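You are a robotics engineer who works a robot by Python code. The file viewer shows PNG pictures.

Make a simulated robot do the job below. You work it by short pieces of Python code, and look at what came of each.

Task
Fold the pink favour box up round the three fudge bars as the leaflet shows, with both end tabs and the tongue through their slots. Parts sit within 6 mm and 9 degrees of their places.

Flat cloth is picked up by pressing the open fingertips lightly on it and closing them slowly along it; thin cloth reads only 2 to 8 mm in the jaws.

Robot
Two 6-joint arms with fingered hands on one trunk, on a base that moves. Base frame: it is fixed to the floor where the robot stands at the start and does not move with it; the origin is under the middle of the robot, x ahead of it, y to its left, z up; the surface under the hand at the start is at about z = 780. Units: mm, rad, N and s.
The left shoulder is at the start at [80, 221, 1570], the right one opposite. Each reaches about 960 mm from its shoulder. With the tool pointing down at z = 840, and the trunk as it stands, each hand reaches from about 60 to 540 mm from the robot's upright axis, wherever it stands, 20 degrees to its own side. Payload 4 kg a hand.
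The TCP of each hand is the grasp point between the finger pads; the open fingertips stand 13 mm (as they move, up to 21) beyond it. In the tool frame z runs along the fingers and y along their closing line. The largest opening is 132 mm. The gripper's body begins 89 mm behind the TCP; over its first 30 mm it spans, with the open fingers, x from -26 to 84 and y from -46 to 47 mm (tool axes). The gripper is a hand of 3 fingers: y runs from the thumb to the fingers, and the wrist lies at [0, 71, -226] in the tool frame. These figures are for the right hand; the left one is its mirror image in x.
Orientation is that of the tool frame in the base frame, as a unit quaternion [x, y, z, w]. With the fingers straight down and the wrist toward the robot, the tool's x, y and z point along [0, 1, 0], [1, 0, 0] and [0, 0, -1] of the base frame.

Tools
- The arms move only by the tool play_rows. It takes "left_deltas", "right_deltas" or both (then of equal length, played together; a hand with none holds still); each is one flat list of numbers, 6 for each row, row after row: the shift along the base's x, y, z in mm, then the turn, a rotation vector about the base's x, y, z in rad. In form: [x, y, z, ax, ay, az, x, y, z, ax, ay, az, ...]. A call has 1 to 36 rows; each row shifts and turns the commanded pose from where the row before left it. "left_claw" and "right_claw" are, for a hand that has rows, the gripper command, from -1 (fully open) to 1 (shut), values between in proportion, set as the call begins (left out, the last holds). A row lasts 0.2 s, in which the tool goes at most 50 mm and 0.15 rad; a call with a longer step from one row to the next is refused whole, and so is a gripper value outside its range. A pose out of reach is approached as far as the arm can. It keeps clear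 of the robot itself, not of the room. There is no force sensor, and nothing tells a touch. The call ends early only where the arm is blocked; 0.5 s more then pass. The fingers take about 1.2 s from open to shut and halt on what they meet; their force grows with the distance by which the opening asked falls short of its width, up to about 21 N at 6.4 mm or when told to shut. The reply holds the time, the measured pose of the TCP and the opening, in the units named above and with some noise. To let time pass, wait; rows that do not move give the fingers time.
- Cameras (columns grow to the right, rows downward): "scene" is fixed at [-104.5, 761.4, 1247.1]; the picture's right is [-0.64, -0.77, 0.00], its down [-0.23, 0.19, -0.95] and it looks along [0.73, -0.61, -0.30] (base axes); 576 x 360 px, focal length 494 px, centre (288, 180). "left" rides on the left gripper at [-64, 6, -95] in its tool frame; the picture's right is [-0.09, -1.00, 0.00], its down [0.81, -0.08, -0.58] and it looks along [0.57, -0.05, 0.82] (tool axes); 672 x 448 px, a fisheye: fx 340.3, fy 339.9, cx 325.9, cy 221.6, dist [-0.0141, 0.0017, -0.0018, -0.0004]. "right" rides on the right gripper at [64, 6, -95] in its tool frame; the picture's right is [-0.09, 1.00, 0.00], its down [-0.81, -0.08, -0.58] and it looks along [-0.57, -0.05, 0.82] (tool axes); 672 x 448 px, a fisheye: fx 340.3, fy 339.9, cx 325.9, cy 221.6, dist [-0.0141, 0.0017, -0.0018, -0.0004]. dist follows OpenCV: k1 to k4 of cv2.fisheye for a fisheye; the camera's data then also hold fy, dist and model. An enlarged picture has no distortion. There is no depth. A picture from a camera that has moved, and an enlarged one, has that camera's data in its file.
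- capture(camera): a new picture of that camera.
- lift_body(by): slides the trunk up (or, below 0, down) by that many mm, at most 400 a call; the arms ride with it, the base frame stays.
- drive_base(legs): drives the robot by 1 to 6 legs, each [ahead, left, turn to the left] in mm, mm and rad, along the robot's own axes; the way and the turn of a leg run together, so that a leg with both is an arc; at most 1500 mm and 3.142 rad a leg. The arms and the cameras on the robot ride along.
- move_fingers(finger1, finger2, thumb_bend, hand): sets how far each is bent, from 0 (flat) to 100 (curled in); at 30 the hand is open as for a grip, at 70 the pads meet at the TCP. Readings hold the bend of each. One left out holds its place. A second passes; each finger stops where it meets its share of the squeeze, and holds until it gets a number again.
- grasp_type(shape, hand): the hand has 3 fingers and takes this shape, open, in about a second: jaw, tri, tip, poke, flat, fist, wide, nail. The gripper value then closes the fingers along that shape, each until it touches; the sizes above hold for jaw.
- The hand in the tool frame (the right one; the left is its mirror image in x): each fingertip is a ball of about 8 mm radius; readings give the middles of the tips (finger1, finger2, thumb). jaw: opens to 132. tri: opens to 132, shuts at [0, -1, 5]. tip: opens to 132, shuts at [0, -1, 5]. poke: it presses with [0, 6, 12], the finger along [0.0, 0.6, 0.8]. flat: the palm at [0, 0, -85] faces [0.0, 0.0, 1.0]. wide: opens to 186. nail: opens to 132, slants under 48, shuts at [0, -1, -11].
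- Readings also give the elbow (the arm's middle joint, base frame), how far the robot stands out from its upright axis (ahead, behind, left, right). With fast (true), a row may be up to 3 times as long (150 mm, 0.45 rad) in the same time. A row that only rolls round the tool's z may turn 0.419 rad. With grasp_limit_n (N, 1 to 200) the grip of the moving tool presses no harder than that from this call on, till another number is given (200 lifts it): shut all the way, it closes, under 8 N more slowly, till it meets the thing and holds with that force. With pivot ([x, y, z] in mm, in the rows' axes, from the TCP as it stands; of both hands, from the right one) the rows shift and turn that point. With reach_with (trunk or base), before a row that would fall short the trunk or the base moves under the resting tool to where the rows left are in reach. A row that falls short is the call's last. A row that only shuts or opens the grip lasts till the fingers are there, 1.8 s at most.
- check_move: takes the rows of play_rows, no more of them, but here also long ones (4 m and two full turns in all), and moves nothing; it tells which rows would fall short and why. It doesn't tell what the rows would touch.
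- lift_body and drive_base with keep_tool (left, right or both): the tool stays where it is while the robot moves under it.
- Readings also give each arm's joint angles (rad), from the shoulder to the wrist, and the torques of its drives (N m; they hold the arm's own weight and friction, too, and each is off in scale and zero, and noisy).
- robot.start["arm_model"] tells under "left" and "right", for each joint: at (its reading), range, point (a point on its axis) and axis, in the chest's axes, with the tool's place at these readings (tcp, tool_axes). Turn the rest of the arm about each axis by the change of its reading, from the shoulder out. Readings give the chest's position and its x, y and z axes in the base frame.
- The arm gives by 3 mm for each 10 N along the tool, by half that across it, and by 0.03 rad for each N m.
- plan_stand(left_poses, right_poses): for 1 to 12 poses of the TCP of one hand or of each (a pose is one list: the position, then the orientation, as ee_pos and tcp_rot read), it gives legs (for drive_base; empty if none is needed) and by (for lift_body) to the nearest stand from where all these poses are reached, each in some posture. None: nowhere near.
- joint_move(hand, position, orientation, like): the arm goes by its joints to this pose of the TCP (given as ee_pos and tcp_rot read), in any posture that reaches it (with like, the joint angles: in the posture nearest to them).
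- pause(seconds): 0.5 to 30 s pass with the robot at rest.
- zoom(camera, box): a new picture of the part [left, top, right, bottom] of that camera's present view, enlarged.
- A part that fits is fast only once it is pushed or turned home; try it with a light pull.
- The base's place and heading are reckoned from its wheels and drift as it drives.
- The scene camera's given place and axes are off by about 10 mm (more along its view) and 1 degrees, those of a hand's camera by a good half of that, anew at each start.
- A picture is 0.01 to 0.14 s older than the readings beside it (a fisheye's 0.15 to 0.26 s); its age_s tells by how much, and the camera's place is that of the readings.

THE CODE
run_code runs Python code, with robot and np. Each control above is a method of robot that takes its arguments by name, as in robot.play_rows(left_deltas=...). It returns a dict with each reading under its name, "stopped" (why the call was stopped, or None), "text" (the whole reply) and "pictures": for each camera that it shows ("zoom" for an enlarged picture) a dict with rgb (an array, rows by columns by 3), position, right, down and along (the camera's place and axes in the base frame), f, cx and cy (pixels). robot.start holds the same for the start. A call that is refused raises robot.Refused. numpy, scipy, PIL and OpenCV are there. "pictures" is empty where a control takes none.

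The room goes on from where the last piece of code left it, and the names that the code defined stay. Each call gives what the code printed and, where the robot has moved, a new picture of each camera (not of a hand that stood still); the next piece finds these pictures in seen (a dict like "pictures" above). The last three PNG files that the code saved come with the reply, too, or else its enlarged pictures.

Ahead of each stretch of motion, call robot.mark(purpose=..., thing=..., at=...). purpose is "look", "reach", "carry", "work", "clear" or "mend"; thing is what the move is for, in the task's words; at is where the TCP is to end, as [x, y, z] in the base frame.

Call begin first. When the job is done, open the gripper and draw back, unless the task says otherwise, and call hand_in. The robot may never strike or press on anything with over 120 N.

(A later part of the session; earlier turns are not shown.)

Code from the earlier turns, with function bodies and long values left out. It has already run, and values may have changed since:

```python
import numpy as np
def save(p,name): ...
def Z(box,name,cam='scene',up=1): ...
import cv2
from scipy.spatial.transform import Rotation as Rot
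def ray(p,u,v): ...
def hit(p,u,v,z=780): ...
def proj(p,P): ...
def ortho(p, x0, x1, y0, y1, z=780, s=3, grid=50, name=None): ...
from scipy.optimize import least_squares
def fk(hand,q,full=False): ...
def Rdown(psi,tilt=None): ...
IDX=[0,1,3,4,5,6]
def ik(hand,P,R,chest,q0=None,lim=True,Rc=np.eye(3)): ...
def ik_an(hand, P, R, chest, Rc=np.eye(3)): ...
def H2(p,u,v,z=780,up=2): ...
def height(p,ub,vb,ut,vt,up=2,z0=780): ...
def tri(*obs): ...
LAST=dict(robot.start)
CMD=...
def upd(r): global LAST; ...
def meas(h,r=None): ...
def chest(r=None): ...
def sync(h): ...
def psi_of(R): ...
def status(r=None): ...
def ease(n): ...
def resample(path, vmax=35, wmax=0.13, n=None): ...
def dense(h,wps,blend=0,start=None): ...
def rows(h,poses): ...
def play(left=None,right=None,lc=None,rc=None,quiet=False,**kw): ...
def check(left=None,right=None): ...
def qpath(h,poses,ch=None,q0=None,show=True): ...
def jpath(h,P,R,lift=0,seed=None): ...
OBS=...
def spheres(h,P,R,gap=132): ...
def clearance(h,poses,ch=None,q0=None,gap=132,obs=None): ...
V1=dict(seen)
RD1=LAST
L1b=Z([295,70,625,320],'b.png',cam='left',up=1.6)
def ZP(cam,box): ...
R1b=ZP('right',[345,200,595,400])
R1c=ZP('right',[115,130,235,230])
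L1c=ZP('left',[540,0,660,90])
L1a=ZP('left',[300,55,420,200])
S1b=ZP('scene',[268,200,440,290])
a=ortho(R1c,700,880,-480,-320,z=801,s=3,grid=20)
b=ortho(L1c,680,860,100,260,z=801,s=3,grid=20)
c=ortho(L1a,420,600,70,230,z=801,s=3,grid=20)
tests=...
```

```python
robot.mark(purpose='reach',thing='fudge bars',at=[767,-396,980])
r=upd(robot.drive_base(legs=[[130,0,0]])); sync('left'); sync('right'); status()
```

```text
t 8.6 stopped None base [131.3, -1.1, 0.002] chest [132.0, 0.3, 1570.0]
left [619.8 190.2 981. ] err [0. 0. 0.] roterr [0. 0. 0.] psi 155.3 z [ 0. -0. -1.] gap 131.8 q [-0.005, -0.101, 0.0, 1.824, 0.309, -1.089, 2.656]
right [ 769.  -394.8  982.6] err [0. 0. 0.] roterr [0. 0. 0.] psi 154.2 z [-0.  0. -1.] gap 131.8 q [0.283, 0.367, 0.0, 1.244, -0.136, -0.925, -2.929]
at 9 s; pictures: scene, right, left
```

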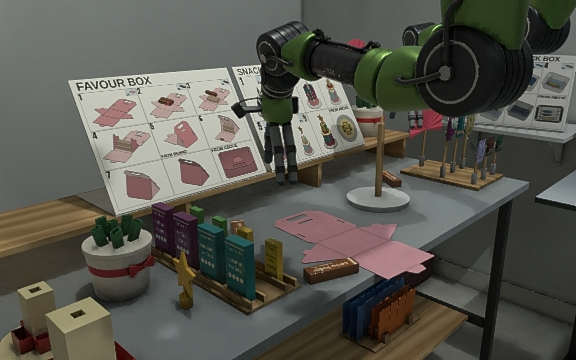

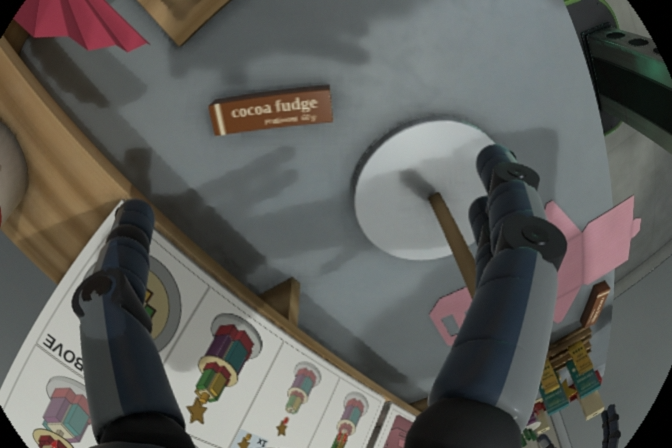

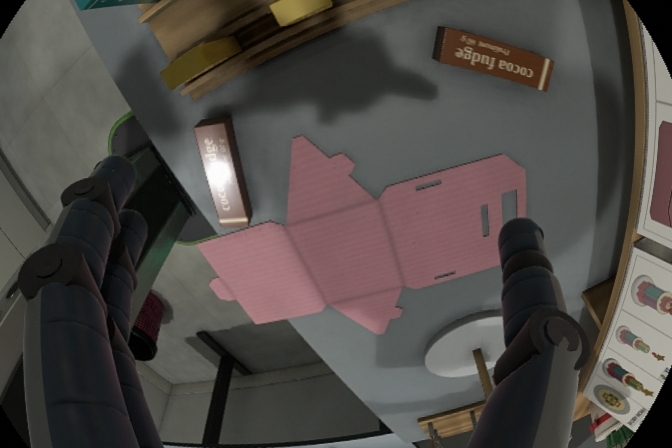

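```python
def ZR(cam,box=None):
    if box is None: r=robot.capture(camera=cam); p=dict(r['pictures'][cam])
    else: r=robot.zoom(camera=cam,box=[float(b) for b in box]); p=dict(r['pictures']['zoom'])
    p['cam']=cam; p['rd']={k:v for k,v in r.items() if k not in('pictures','text')}; return p
V2=dict(seen); RD2=LAST
L2b=ZR('left',[190,110,545,345]); L2c=ZR('left',[425,10,560,100]); L2a=ZR('left',[165,105,290,235])
R2c=ZR('right',[200,60,345,160]); R2b=ZR('right',[420,190,650,360])
print(L2b['rd'].keys())
for p in (L2b,L2c,L2a,R2c,R2b):
    if p['cam']+'_ee_pos' in p['rd']:
        P,R=meas(p['cam'],p['rd']); print(P,p['rd'][p['cam']+'_tcp_rot'],R.T@(p['position']-P))
    print(p['position'],p['along'])
TL1=ZR('left',[80,140,170,260]); TL2=ZR('left',[485,205,560,280]); TR1=ZR('right',[455,135,545,250]); TR2=ZR('right',[100,185,175,260])
save(np.vstack([np.hstack([TL1['rgb'],TL2['rgb']]),np.hstack([TR1['rgb'],TR2['rgb']])]),'a.png')
ortho(L2b,380,820,-180,240,z=782,s=2.6,name='b.png');
```

```text
dict_keys(['stopped', '1.58 times; it has an f, cx and cy of its own'])
[ 641.5  251.3 1075.9] [-0.19 -0.54 -0.82]
[ 641.5  251.3 1075.9] [-0.19 -0.54 -0.82]
[ 641.5  251.3 1075.9] [-0.19 -0.54 -0.82]
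[ 735.4 -448.5 1075.3] [ 0.3   0.49 -0.82]
[ 735.4 -448.5 1075.3] [ 0.3   0.49 -0.82]
at 9 s; pictures: a.png, b.png
```

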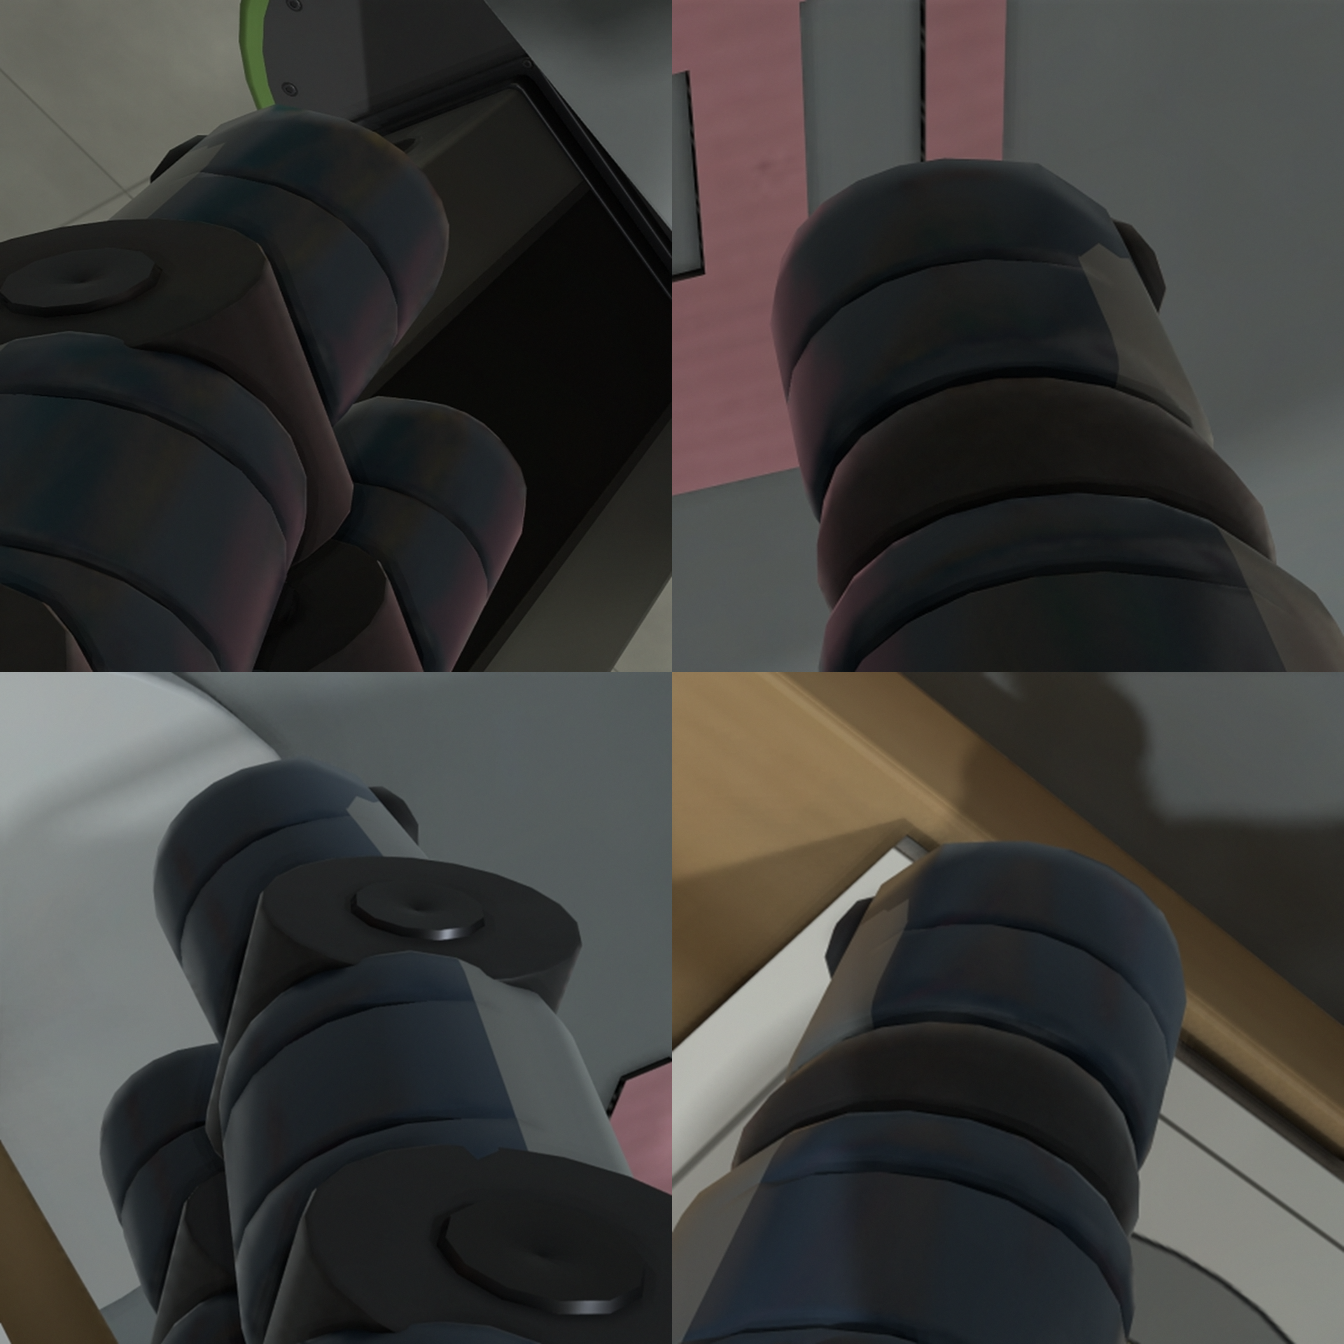

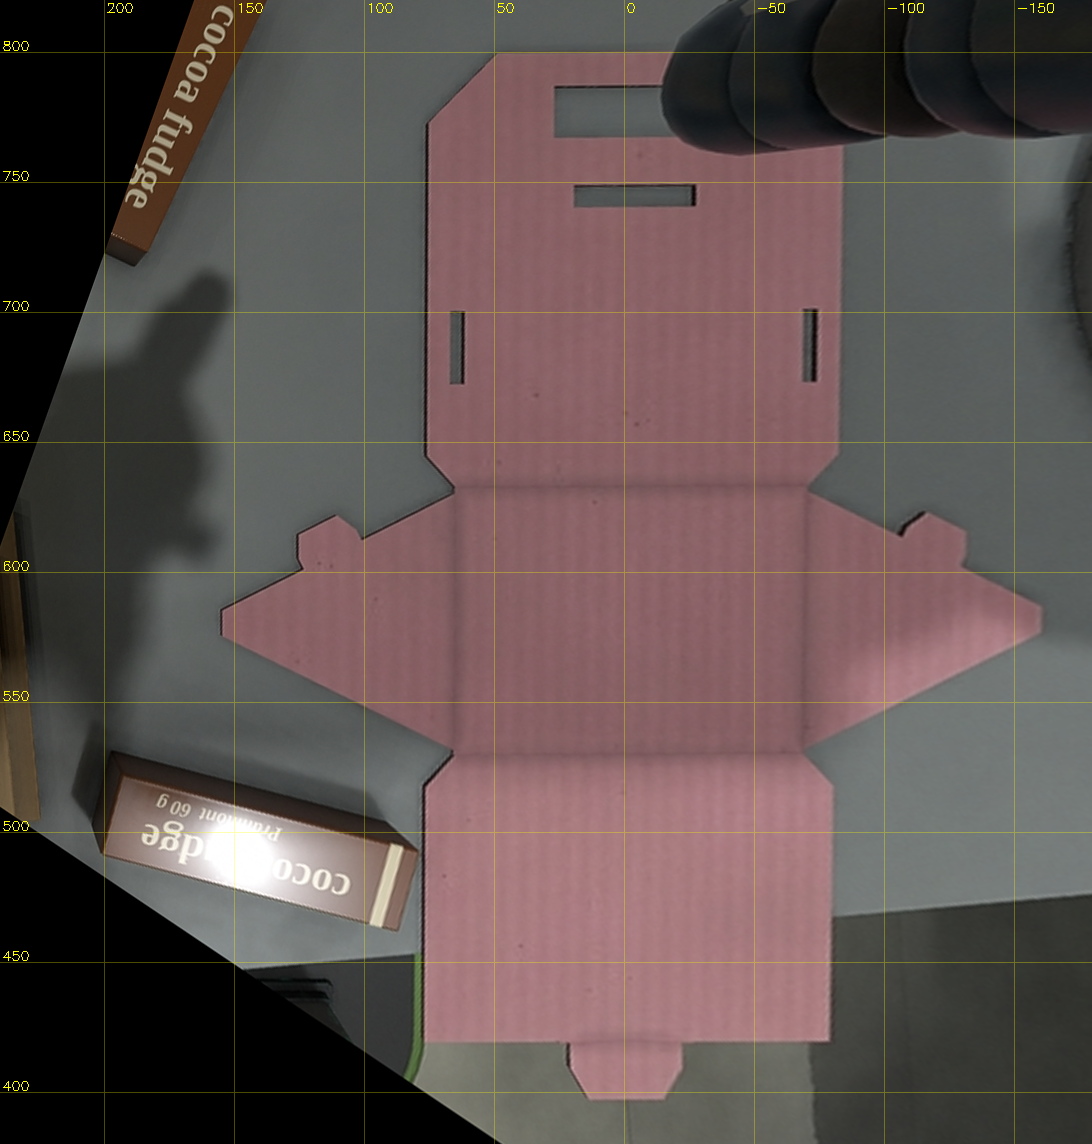

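```python
a=ortho(R2c,720,900,-480,-320,z=801,s=4,grid=20); b=ortho(L2c,690,870,100,260,z=801,s=4,grid=20)
save(np.hstack([a,b]),'c.png')
```

```text
at 9 s; pictures: c.png
```

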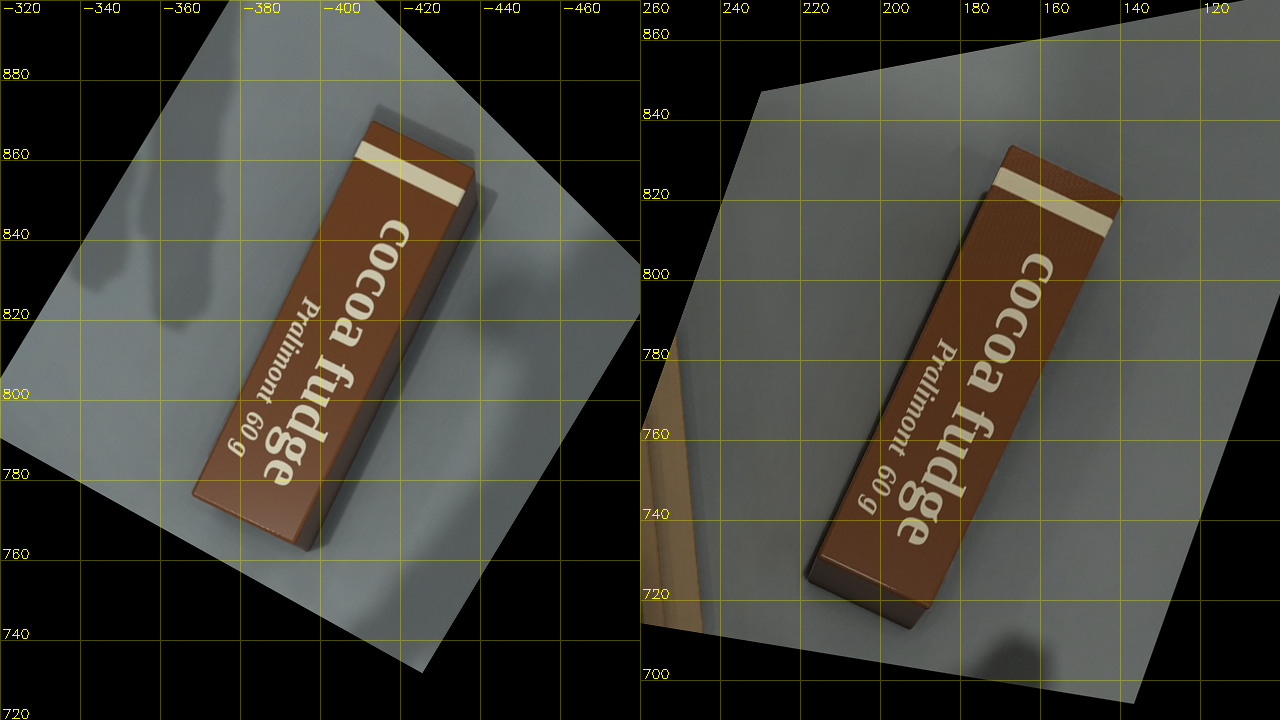

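```python
p=V2['right']
im=ortho(p,780,1020,-560,-150,z=875,s=2.5,grid=50,name='a.png')
im=ortho(V1['right'],780,1020,-560,-150,z=875,s=2.5,grid=50,name='b.png')
```

```text
at 9 s; pictures: a.png, b.png
```

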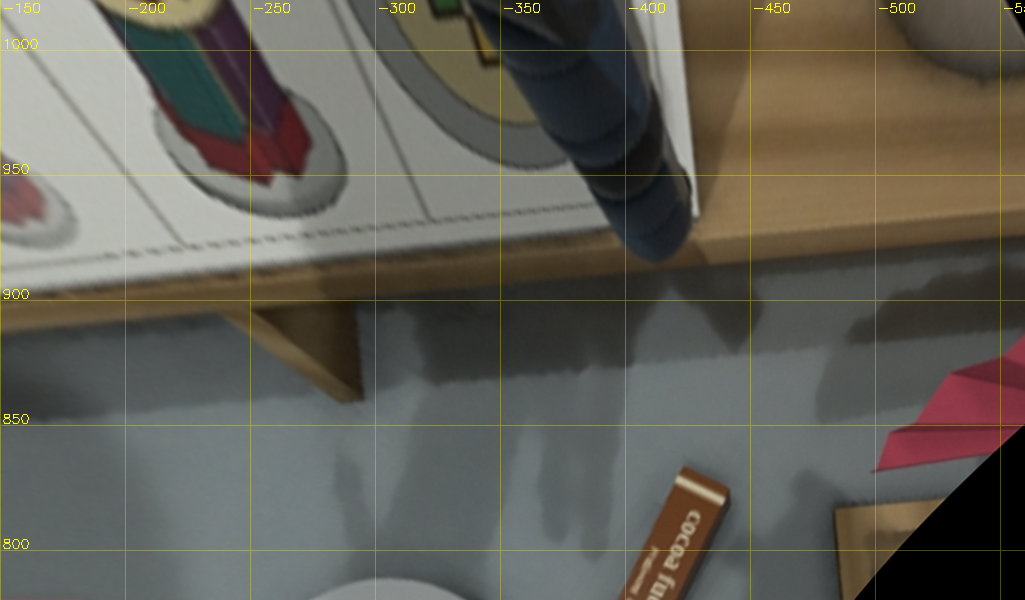

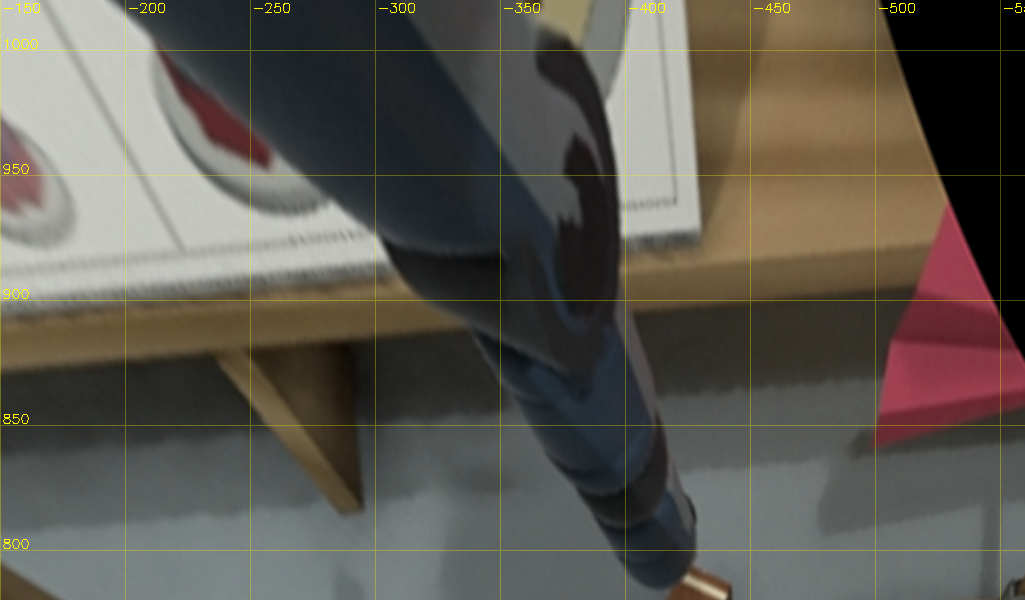

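```python
OBS['shelf']=([900,-380,780],[1100,700,885]); OBS['shelfR']=([918,-700,780],[1100,-380,885]); OBS['sticks']=([580,-700,780],[850,-500,1030])
robot.mark(purpose='reach',thing='fudge bars',at=[815,-402,867])
pl=resample(dense('left',[([772,178,980],Rdown(155.2))]),vmax=40)
pr=resample(dense('right',[([815,-402,982],Rdown(154.2))]),n=len(pl))
clearance('left',pl); clearance('right',pr)
r=play(pl,pr)
L3b=ZR('left',[90,130,440,360]); L3c=ZR('left',[255,50,400,150]); R3c=ZR('right',[250,50,400,150]); R3=ZR('right'); L3=ZR('left'); RD3=LAST
r=upd(robot.lift_body(by=-115)); 
for h in CMD: CMD[h][0]=CMD[h][0]+[0,0,-115]
status()
```

```text
left qmin [-0.03 -0.04  1.28  0.31 -1.08  2.65] qmax [-0.01  0.33  1.75  0.31 -0.98  2.66] maxerr 0.0 last [-0.03  0.33  1.28  0.31 -0.98  2.65  0.  ]
   clear {'leaflet': 66}
right qmin [ 0.27  0.4   0.97 -0.16 -0.91 -2.92] qmax [ 0.28  0.54  1.19 -0.14 -0.82 -2.89] maxerr 0.0 last [ 0.27  0.54  0.97 -0.16 -0.82 -2.89  0.  ]
   clear {'sticks': 51, 'leaflet': 24}
t 10.9 stopped None base [131.4, -1.1, 0.002] chest [135.5, -1.4, 1569.6]
left [771.7 178.9 978.8] err [-0.3  0.9 -1.2] roterr [-0.1  -0.06  0.05] psi 155.3 z [ 0. -0. -1.] gap 131.8 q [-0.028, 0.309, 0.0, 1.321, 0.311, -0.993, 2.648]
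right [ 815.9 -400.8  982.2] err [0.9 1.2 0.2] roterr [-0.06  0.1  -0.03] psi 154.2 z [-0. -0. -1.] gap 131.8 q [0.274, 0.517, 0.0, 1.009, -0.154, -0.843, -2.901]
t 13.0 stopped None base [131.4, -1.1, 0.002] chest [135.8, 0.2, 1454.0]
left [771.8 179.3 865.1] err [-0.2  1.3  0.1] roterr [-0.1  -0.06  0.05] psi 155.3 z [ 0. -0. -1.] gap 131.8 q [-0.028, 0.309, 0.0, 1.321, 0.311, -0.993, 2.649]
right [ 815.7 -401.4  867.2] err [0.7 0.6 0.2] roterr [-0.06  0.1  -0.03] psi 154.2 z [-0. -0. -1.] gap 131.8 q [0.274, 0.517, 0.0, 1.009, -0.154, -0.843, -2.901]
at 13 s; pictures: scene, right, left, 053_zoom.png, 054_zoom.png, 055_zoom.png
```

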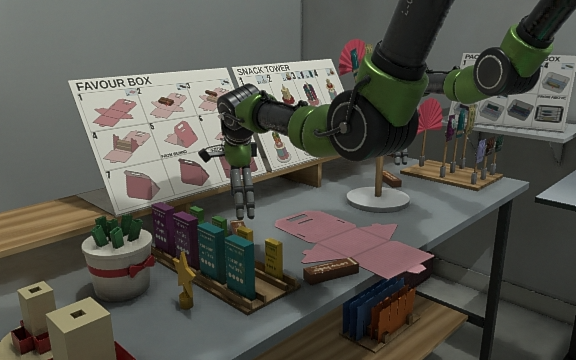

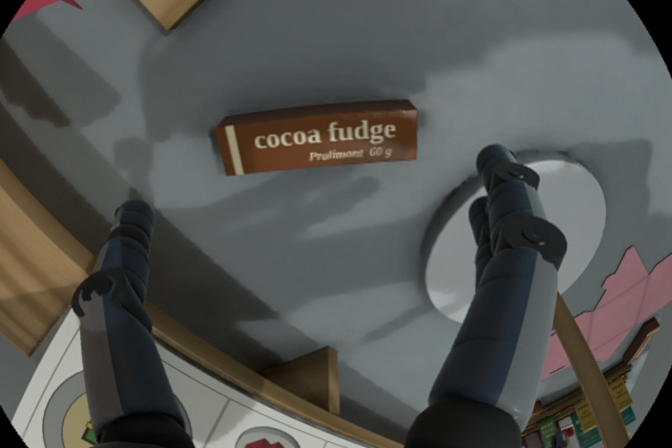

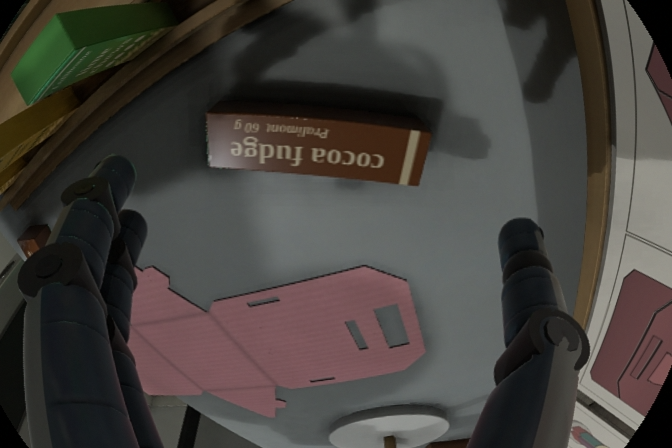

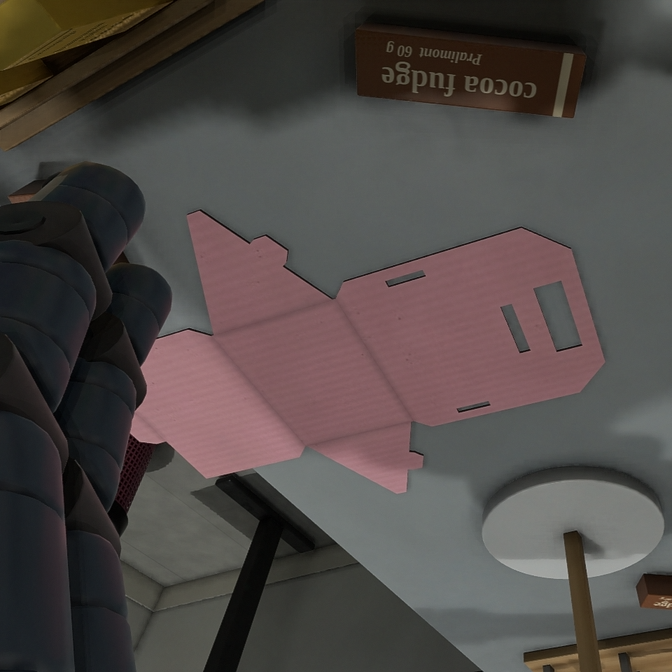

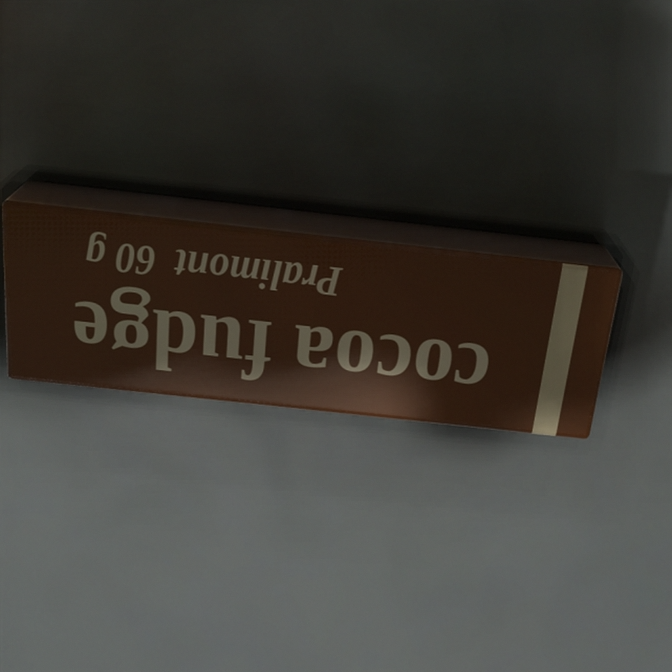

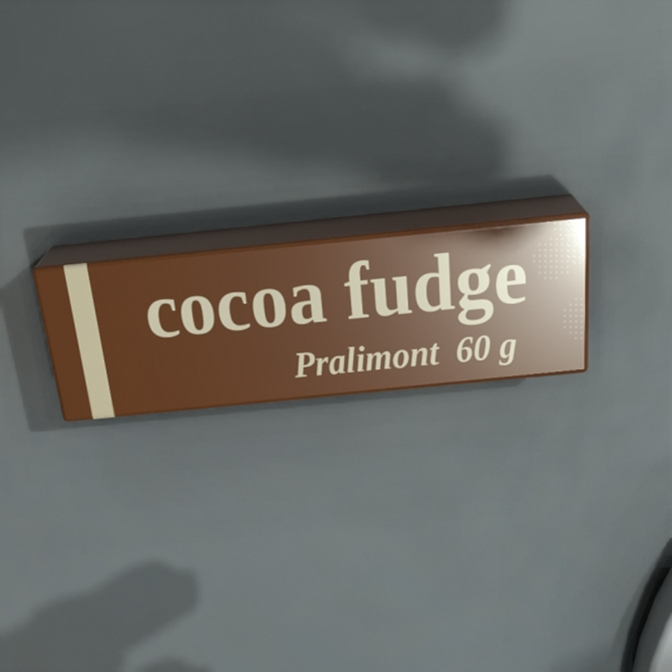

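```python
V4=dict(seen); RD4=LAST
L4b=ZR('left',[125,235,435,430]); L4c=ZR('left',[195,80,445,210]); R4c=ZR('right',[200,80,435,200]); R4b=ZR('right',[530,235,672,390])
def mount(h):
    p=robot.start['pictures'][h]; P,R=meas(h,robot.start)
    return R.T@(p['position']-P), R.T@np.array([p['right'],p['down'],p['along']]).T
def camR(p): return np.array([p['right'],p['down'],p['along']],float).T
MN={}
for h in ('left','right'):
    ts=[];Rs=[]
    for p,rd in ((robot.start['pictures'][h],robot.start),(V1[h],RD1),(V2[h],RD2),(V4[h],RD4)):
        P,R=meas(h,rd); ts.append(R.T@(p['position']-P)); Rs.append(R.T@camR(p))
    print(h,np.array(ts)); MN[h]=(np.mean(ts,0),Rot.from_matrix(Rs).mean().as_matrix())
    print(np.round(MN[h][1],4).tolist())
print(L4b['position'],V4['left']['position'])
T=np.array([rd[h+'_fingertips'] for rd in (robot.start,RD1,RD2,RD3,RD4) for h in ('right',)]+[np.array(rd['left_fingertips'])*[-1,1,1] for rd in (robot.start,RD1,RD2,RD3,RD4)])
print(T.mean(0),T.std(0))
a=ortho(R4c,740,890,-470,-340,z=801,s=5,grid=20); b=ortho(L4c,700,850,110,240,z=801,s=5,grid=20)
save(np.hstack([a,b]),'c.png')
save(np.vstack([np.hstack([R1c['rgb'],R2c['rgb']]),np.hstack([R3c['rgb'],R4c['rgb']])]),'a.png')
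```

```text
left [[-63.66   6.5  -92.42]
 [-63.36   5.49 -94.08]
 [-64.63   5.61 -94.88]
 [-63.02   5.05 -92.28]]
[[-0.092, 0.8141, 0.5734], [-0.9958, -0.0754, -0.0527], [0.0003, -0.5758, 0.8176]]
right [[ 64.7    4.93 -94.41]
 [ 62.83   5.55 -94.43]
 [ 63.03   7.1  -92.64]
 [ 63.54   6.19 -93.19]]
[[-0.093, -0.8142, -0.573], [0.9957, -0.0773, -0.0517], [-0.0023, -0.5754, 0.8179]]
[793.5 238.8 957.3] [793.5 238.8 957.3]
[[ 12.7   73.65   4.85]
 [-12.05  73.65   4.85]
 [  0.15 -74.95   4.1 ]] [[0.4  0.65 0.35]
 [0.15 0.65 0.25]
 [0.35 0.55 0.5 ]]
at 13 s; pictures: c.png, a.png
```

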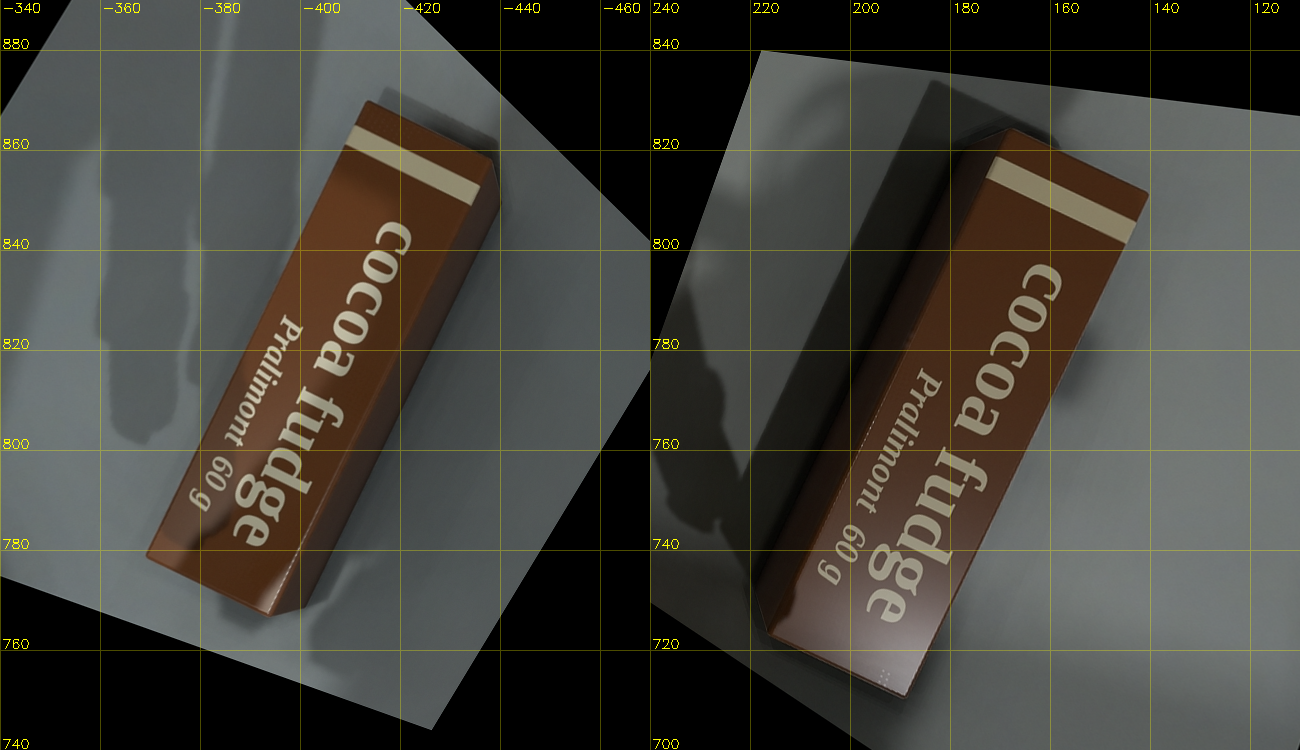

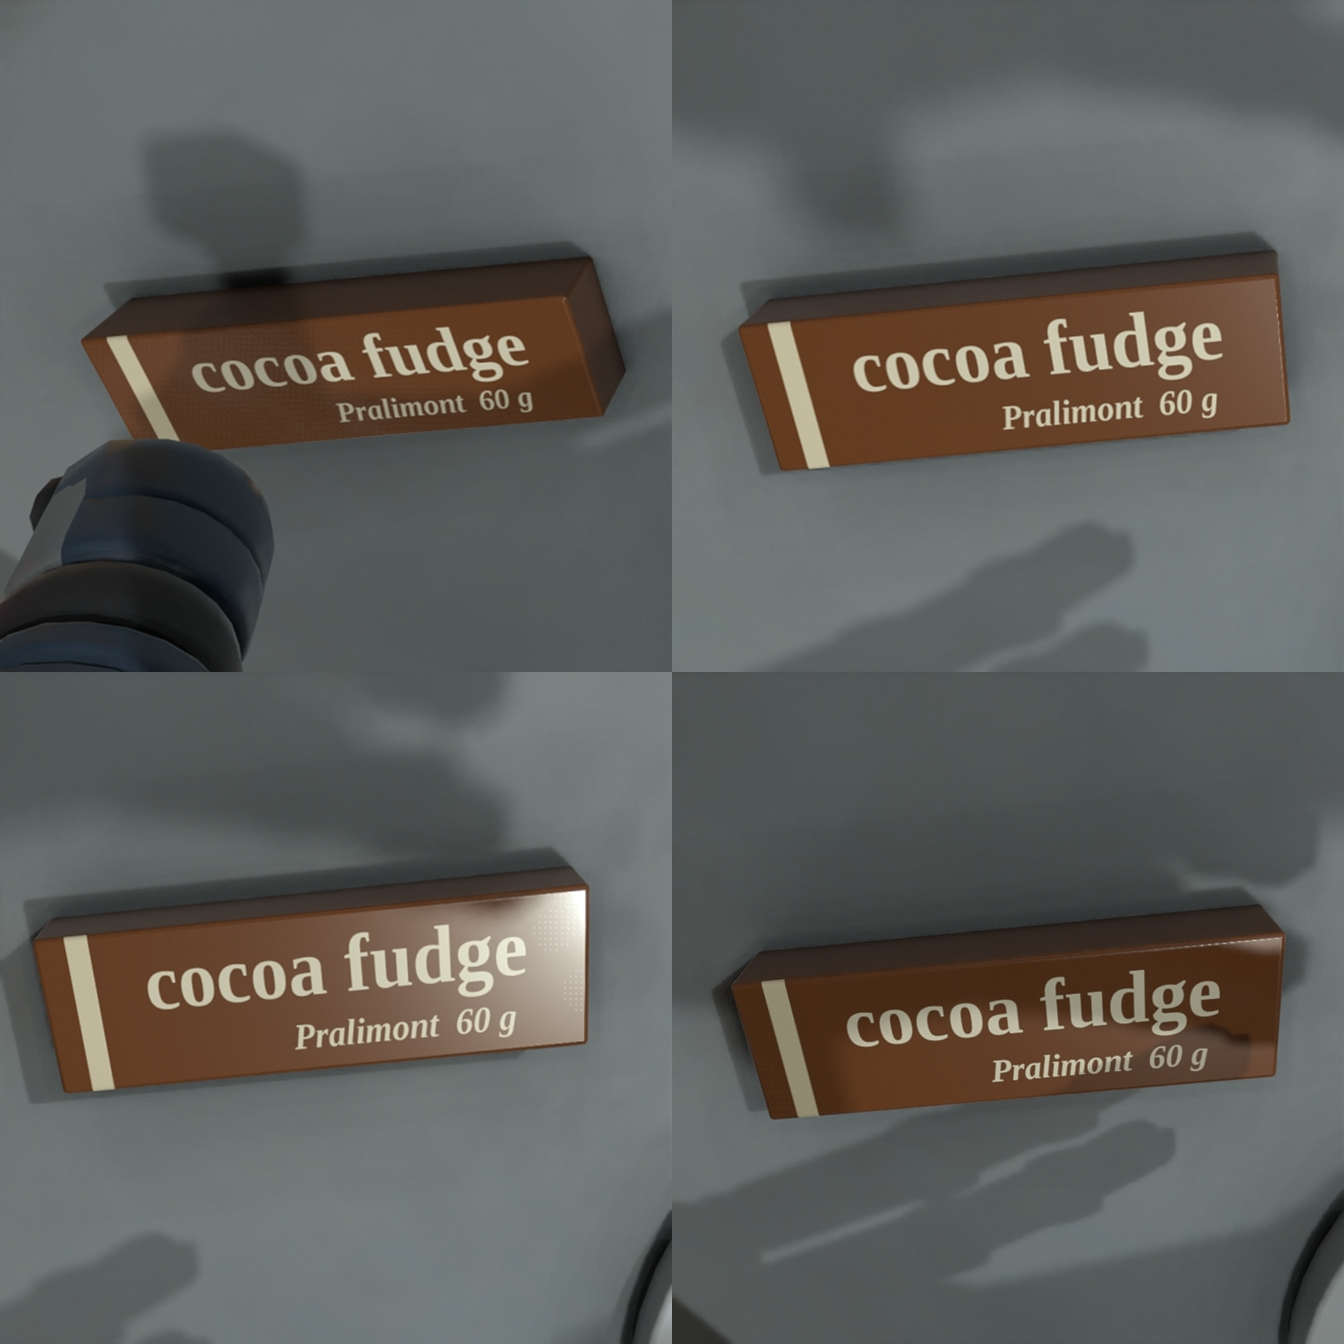

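```python
from scipy.ndimage import map_coordinates, gaussian_filter
# blank outline, local u (ahead), v (left); half outline for v>0
SH0=dict(a=50.1,b=66.0,W=77.6,cb=62.0,ub=187,top=213.7,tw=50.5,h0=181.8,h1=201,hw=30,t0=155.4,t1=164,sw=23,s0=89.4,s1=117,sv0=63,sv1=68.3,ta=48,tv=154.2,tu=4.7,
 p1u=33,p1v=100.8,p2u=37.5,p2v=103.5,p3u=41.5,p3v=110.5,p4u=34.3,p4v=125.2,p5u=26,p5v=125.3,p6u=21.5,p6v=123.3,cf=62.5,uf=158.7,gw=21.6,g1=168.5,g2=180.6,gt=14.3)
def outline(S):
    E=[] # (panel, p, q) with the card on the right of p->q seen from above for the left half
    def chain(pan,pts):
        for p,q in zip(pts[:-1],pts[1:]):
            E.append((pan if pan!='side' else 'L',p,q)); E.append((pan if pan!='side' else 'R',(q[0],-q[1]),(p[0],-p[1])))
    chain('tongue',[(-S['g2'],0),(-S['g2'],S['gt']),(-S['g1'],S['gw']),(-S['uf'],S['gw'])])
    chain('front',[(-S['uf'],S['gw']),(-S['uf'],S['W']),(-S['cf'],S['W']),(-S['a'],S['b'])])
    chain('side',[(-S['ta'],S['b']),(-S['tu'],S['tv']),(S['tu'],S['tv']),(S['p6u'],S['p6v']),(S['p5u'],S['p5v']),(S['p4u'],S['p4v']),(S['p3u'],S['p3v']),(S['p2u'],S['p2v']),(S['p1u'],S['p1v']),(S['ta'],S['b'])])
    chain('back',[(S['a'],S['b']),(S['cb'],S['W']),(S['ub'],S['W']),(S['top'],S['tw']),(S['top'],0)])
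    chain('back',[(S['h1'],0),(S['h1'],S['hw']),(S['h0'],S['hw']),(S['h0'],0)])
    chain('back',[(S['t1'],0),(S['t1'],S['sw']),(S['t0'],S['sw']),(S['t0'],0)])
    chain('back',[(S['s1'],S['sv0']),(S['s1'],S['sv1']),(S['s0'],S['sv1']),(S['s0'],S['sv0']),(S['s1'],S['sv0'])])
    return E
def l2w(pose,uv,z):
    uv=np.atleast_2d(uv); c,s=np.cos(pose[2]),np.sin(pose[2])
    return np.stack([pose[0]+c*uv[:,0]-s*uv[:,1],pose[1]+s*uv[:,0]+c*uv[:,1],np.full(len(uv),z)],1)
def pert(p,d):
    q=dict(p); R=camR(p); q['position']=np.array(p['position'])+R@d[:3]; R2=R@Rot.from_rotvec(d[3:6]).as_matrix()
    q['right'],q['down'],q['along']=R2.T; return q
def pink(p):
    if '_pk' not in p:
        a=p['rgb'].astype(float); p['_pk']=gaussian_filter(a[...,0]-a[...,1]+0.6*np.minimum(0,a[...,2]-a[...,1]+4)*3,0.6)
    return p['_pk']
def find_edges(p,pc,pose,z,S,rng,step=4):
    out=[]; pk=pink(p); Hh,Ww=pk.shape
    for k,(pan,a,b) in enumerate(outline(S)):
        a=np.array(a);b=np.array(b);L=np.linalg.norm(b-a)
        if L<4: continue
        n=max(2,int(L/step)); ts=np.linspace(min(1.6/L,0.35),1-min(1.6/L,0.35),n)
        d=(b-a)/L; inn=np.array([d[1],-d[0]])
        uv=a+np.outer(ts,b-a); X=proj(pc,l2w(pose,uv,z)); T=proj(pc,l2w(pose,uv+d*0.5,z))-X; I=proj(pc,l2w(pose,uv+inn*0.5,z))-X
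        for x,t,i in zip(X,T,I):
            nn=np.array([t[1],-t[0]])/np.linalg.norm(t); nn*=np.sign(nn@i)
            s=np.arange(-rng-3,rng+3.01,0.25); pts=x+np.outer(s,nn)
            if pts.min()<1 or pts[:,0].max()>Ww-2 or pts[:,1].max()>Hh-2: continue
            v=map_coordinates(pk,[pts[:,1],pts[:,0]],order=1); g=v[12:]-v[:-12]; sc=(s[12:]+s[:-12])/2
            c=[j for j in range(1,len(g)-1) if g[j]>=g[j-1] and g[j]>=g[j+1] and g[j]>18 and v[j+12]>24 and v[j]<0.45*v[j+12]]
            if not c: continue
            j=min(c,key=lambda j:abs(sc[j])); lo,hi=v[max(j-3,0)],v[min(j+15,len(v)-1)]; mid=(lo+hi)/2
            seg=v[j:j+13]; m=np.where((seg[:-1]<mid)&(seg[1:]>=mid))[0]
            if len(m)==0: continue
            m=m[0]; ss=s[j+m]+0.25*(mid-seg[m])/(seg[m+1]-seg[m]); out.append((k,*(x+ss*nn)))
    return np.array(out)
def edge_res(pc,obs,pose,z,S,E=None):
    E=E or outline(S); A=proj(pc,l2w(pose,np.array([e[1] for e in E]),z)); B=proj(pc,l2w(pose,np.array([e[2] for e in E]),z))
    k=obs[:,0].astype(int); d=B[k]-A[k]; w=obs[:,1:]-A[k]
    return (d[:,0]*w[:,1]-d[:,1]*w[:,0])/np.linalg.norm(d,axis=1)
def fit_pic(p,pose,z,S,rngs=(18,10,5,3)):
    d=np.zeros(6)
    for rng in rngs:
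        obs=find_edges(p,pert(p,d),pose,z,S,rng)
        s=least_squares(lambda d:np.r_[edge_res(pert(p,d),obs,pose,z,S),d[:3]/6,d[3:]/0.01],d,loss='cauchy',f_scale=rng/4,x_scale=[1,1,1,.003,.003,.003]); d=s.x
    r=edge_res(pert(p,d),obs,pose,z,S); ok=np.abs(r)<2.5
    return d,obs[ok],r[ok]
def draw(p,pc,pose,z,S,obs=None):
    im=p['rgb'].copy()
    for pan,a,b in outline(S):
        x=proj(pc,l2w(pose,np.array([a,b]),z)); cv2.line(im,tuple((x[0]*16).astype(int).tolist()),tuple((x[1]*16).astype(int).tolist()),(0,255,0),1,cv2.LINE_AA,4)
    if obs is not None:
        for o in obs: cv2.circle(im,(int(round(o[1])),int(round(o[2]))),1,(255,255,0),-1)
    return im
BP={'L1':(L1b,[585,-5,0.004],787),'L2':(L2b,[581.5,-3,0.004],787),'L3':(L3b,[579,-2,0.004],787),'L4':(L4b,[579,-2,0.004],787),
'R1':(R1b,[591,-15,0.0],773),'R2':(R2b,[594,-15,0.0],773),'R4':(R4b,[594,-15,0.0],773),'S':(S1b,[588,-10,0.015],784)}
EO={}; ims=[]
for k,(p,pose,z) in BP.items():
    if k[0]=='L': pose=[pose[0]+(p['position'][0]-pose[0])*0.017,pose[1]+4,pose[2]]
    if k[0]=='R': pose=[pose[0]+(pose[0]-p['position'][0])*0.03,pose[1]+18,pose[2]]
    d,obs,r=fit_pic(p,pose,z,SH0); EO[k]=obs; print(k,len(obs),'rms %.2f'%r.std(),d)
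    im=draw(p,pert(p,d),pose,z,SH0,obs); ims.append(cv2.resize(im,(672,672)) if k!='S' else np.pad(im,((0,312),(0,96),(0,0))))
save(np.vstack([np.hstack(ims[:2]),np.hstack(ims[2:4])]),'a.png'); save(np.vstack([np.hstack(ims[4:6]),np.hstack(ims[6:8])]),'b.png')
```

```text
L1 376 rms 0.60 [ 5.01 -1.59  2.14 -0.01 -0.01 -0.  ]
L2 374 rms 0.59 [ 3.19 -1.71  2.63 -0.01 -0.01 -0.01]
L3 367 rms 0.53 [ 4.26  0.15 -1.79 -0.   -0.01 -0.01]
L4 307 rms 0.67 [ 5.86 -0.11 -2.05 -0.   -0.01 -0.01]
R1 270 rms 0.42 [-0.47 -6.28 -4.75 -0.01 -0.    0.01]
R2 235 rms 0.37 [-0.02 -8.8  -8.93 -0.01 -0.01  0.01]
R4 200 rms 0.34 [ 2.79 -8.83 -6.85 -0.01 -0.    0.01]
S 375 rms 0.47 [ 5.45 -6.61  4.96 -0.   -0.    0.  ]
at 13 s; pictures: a.png, b.png
```

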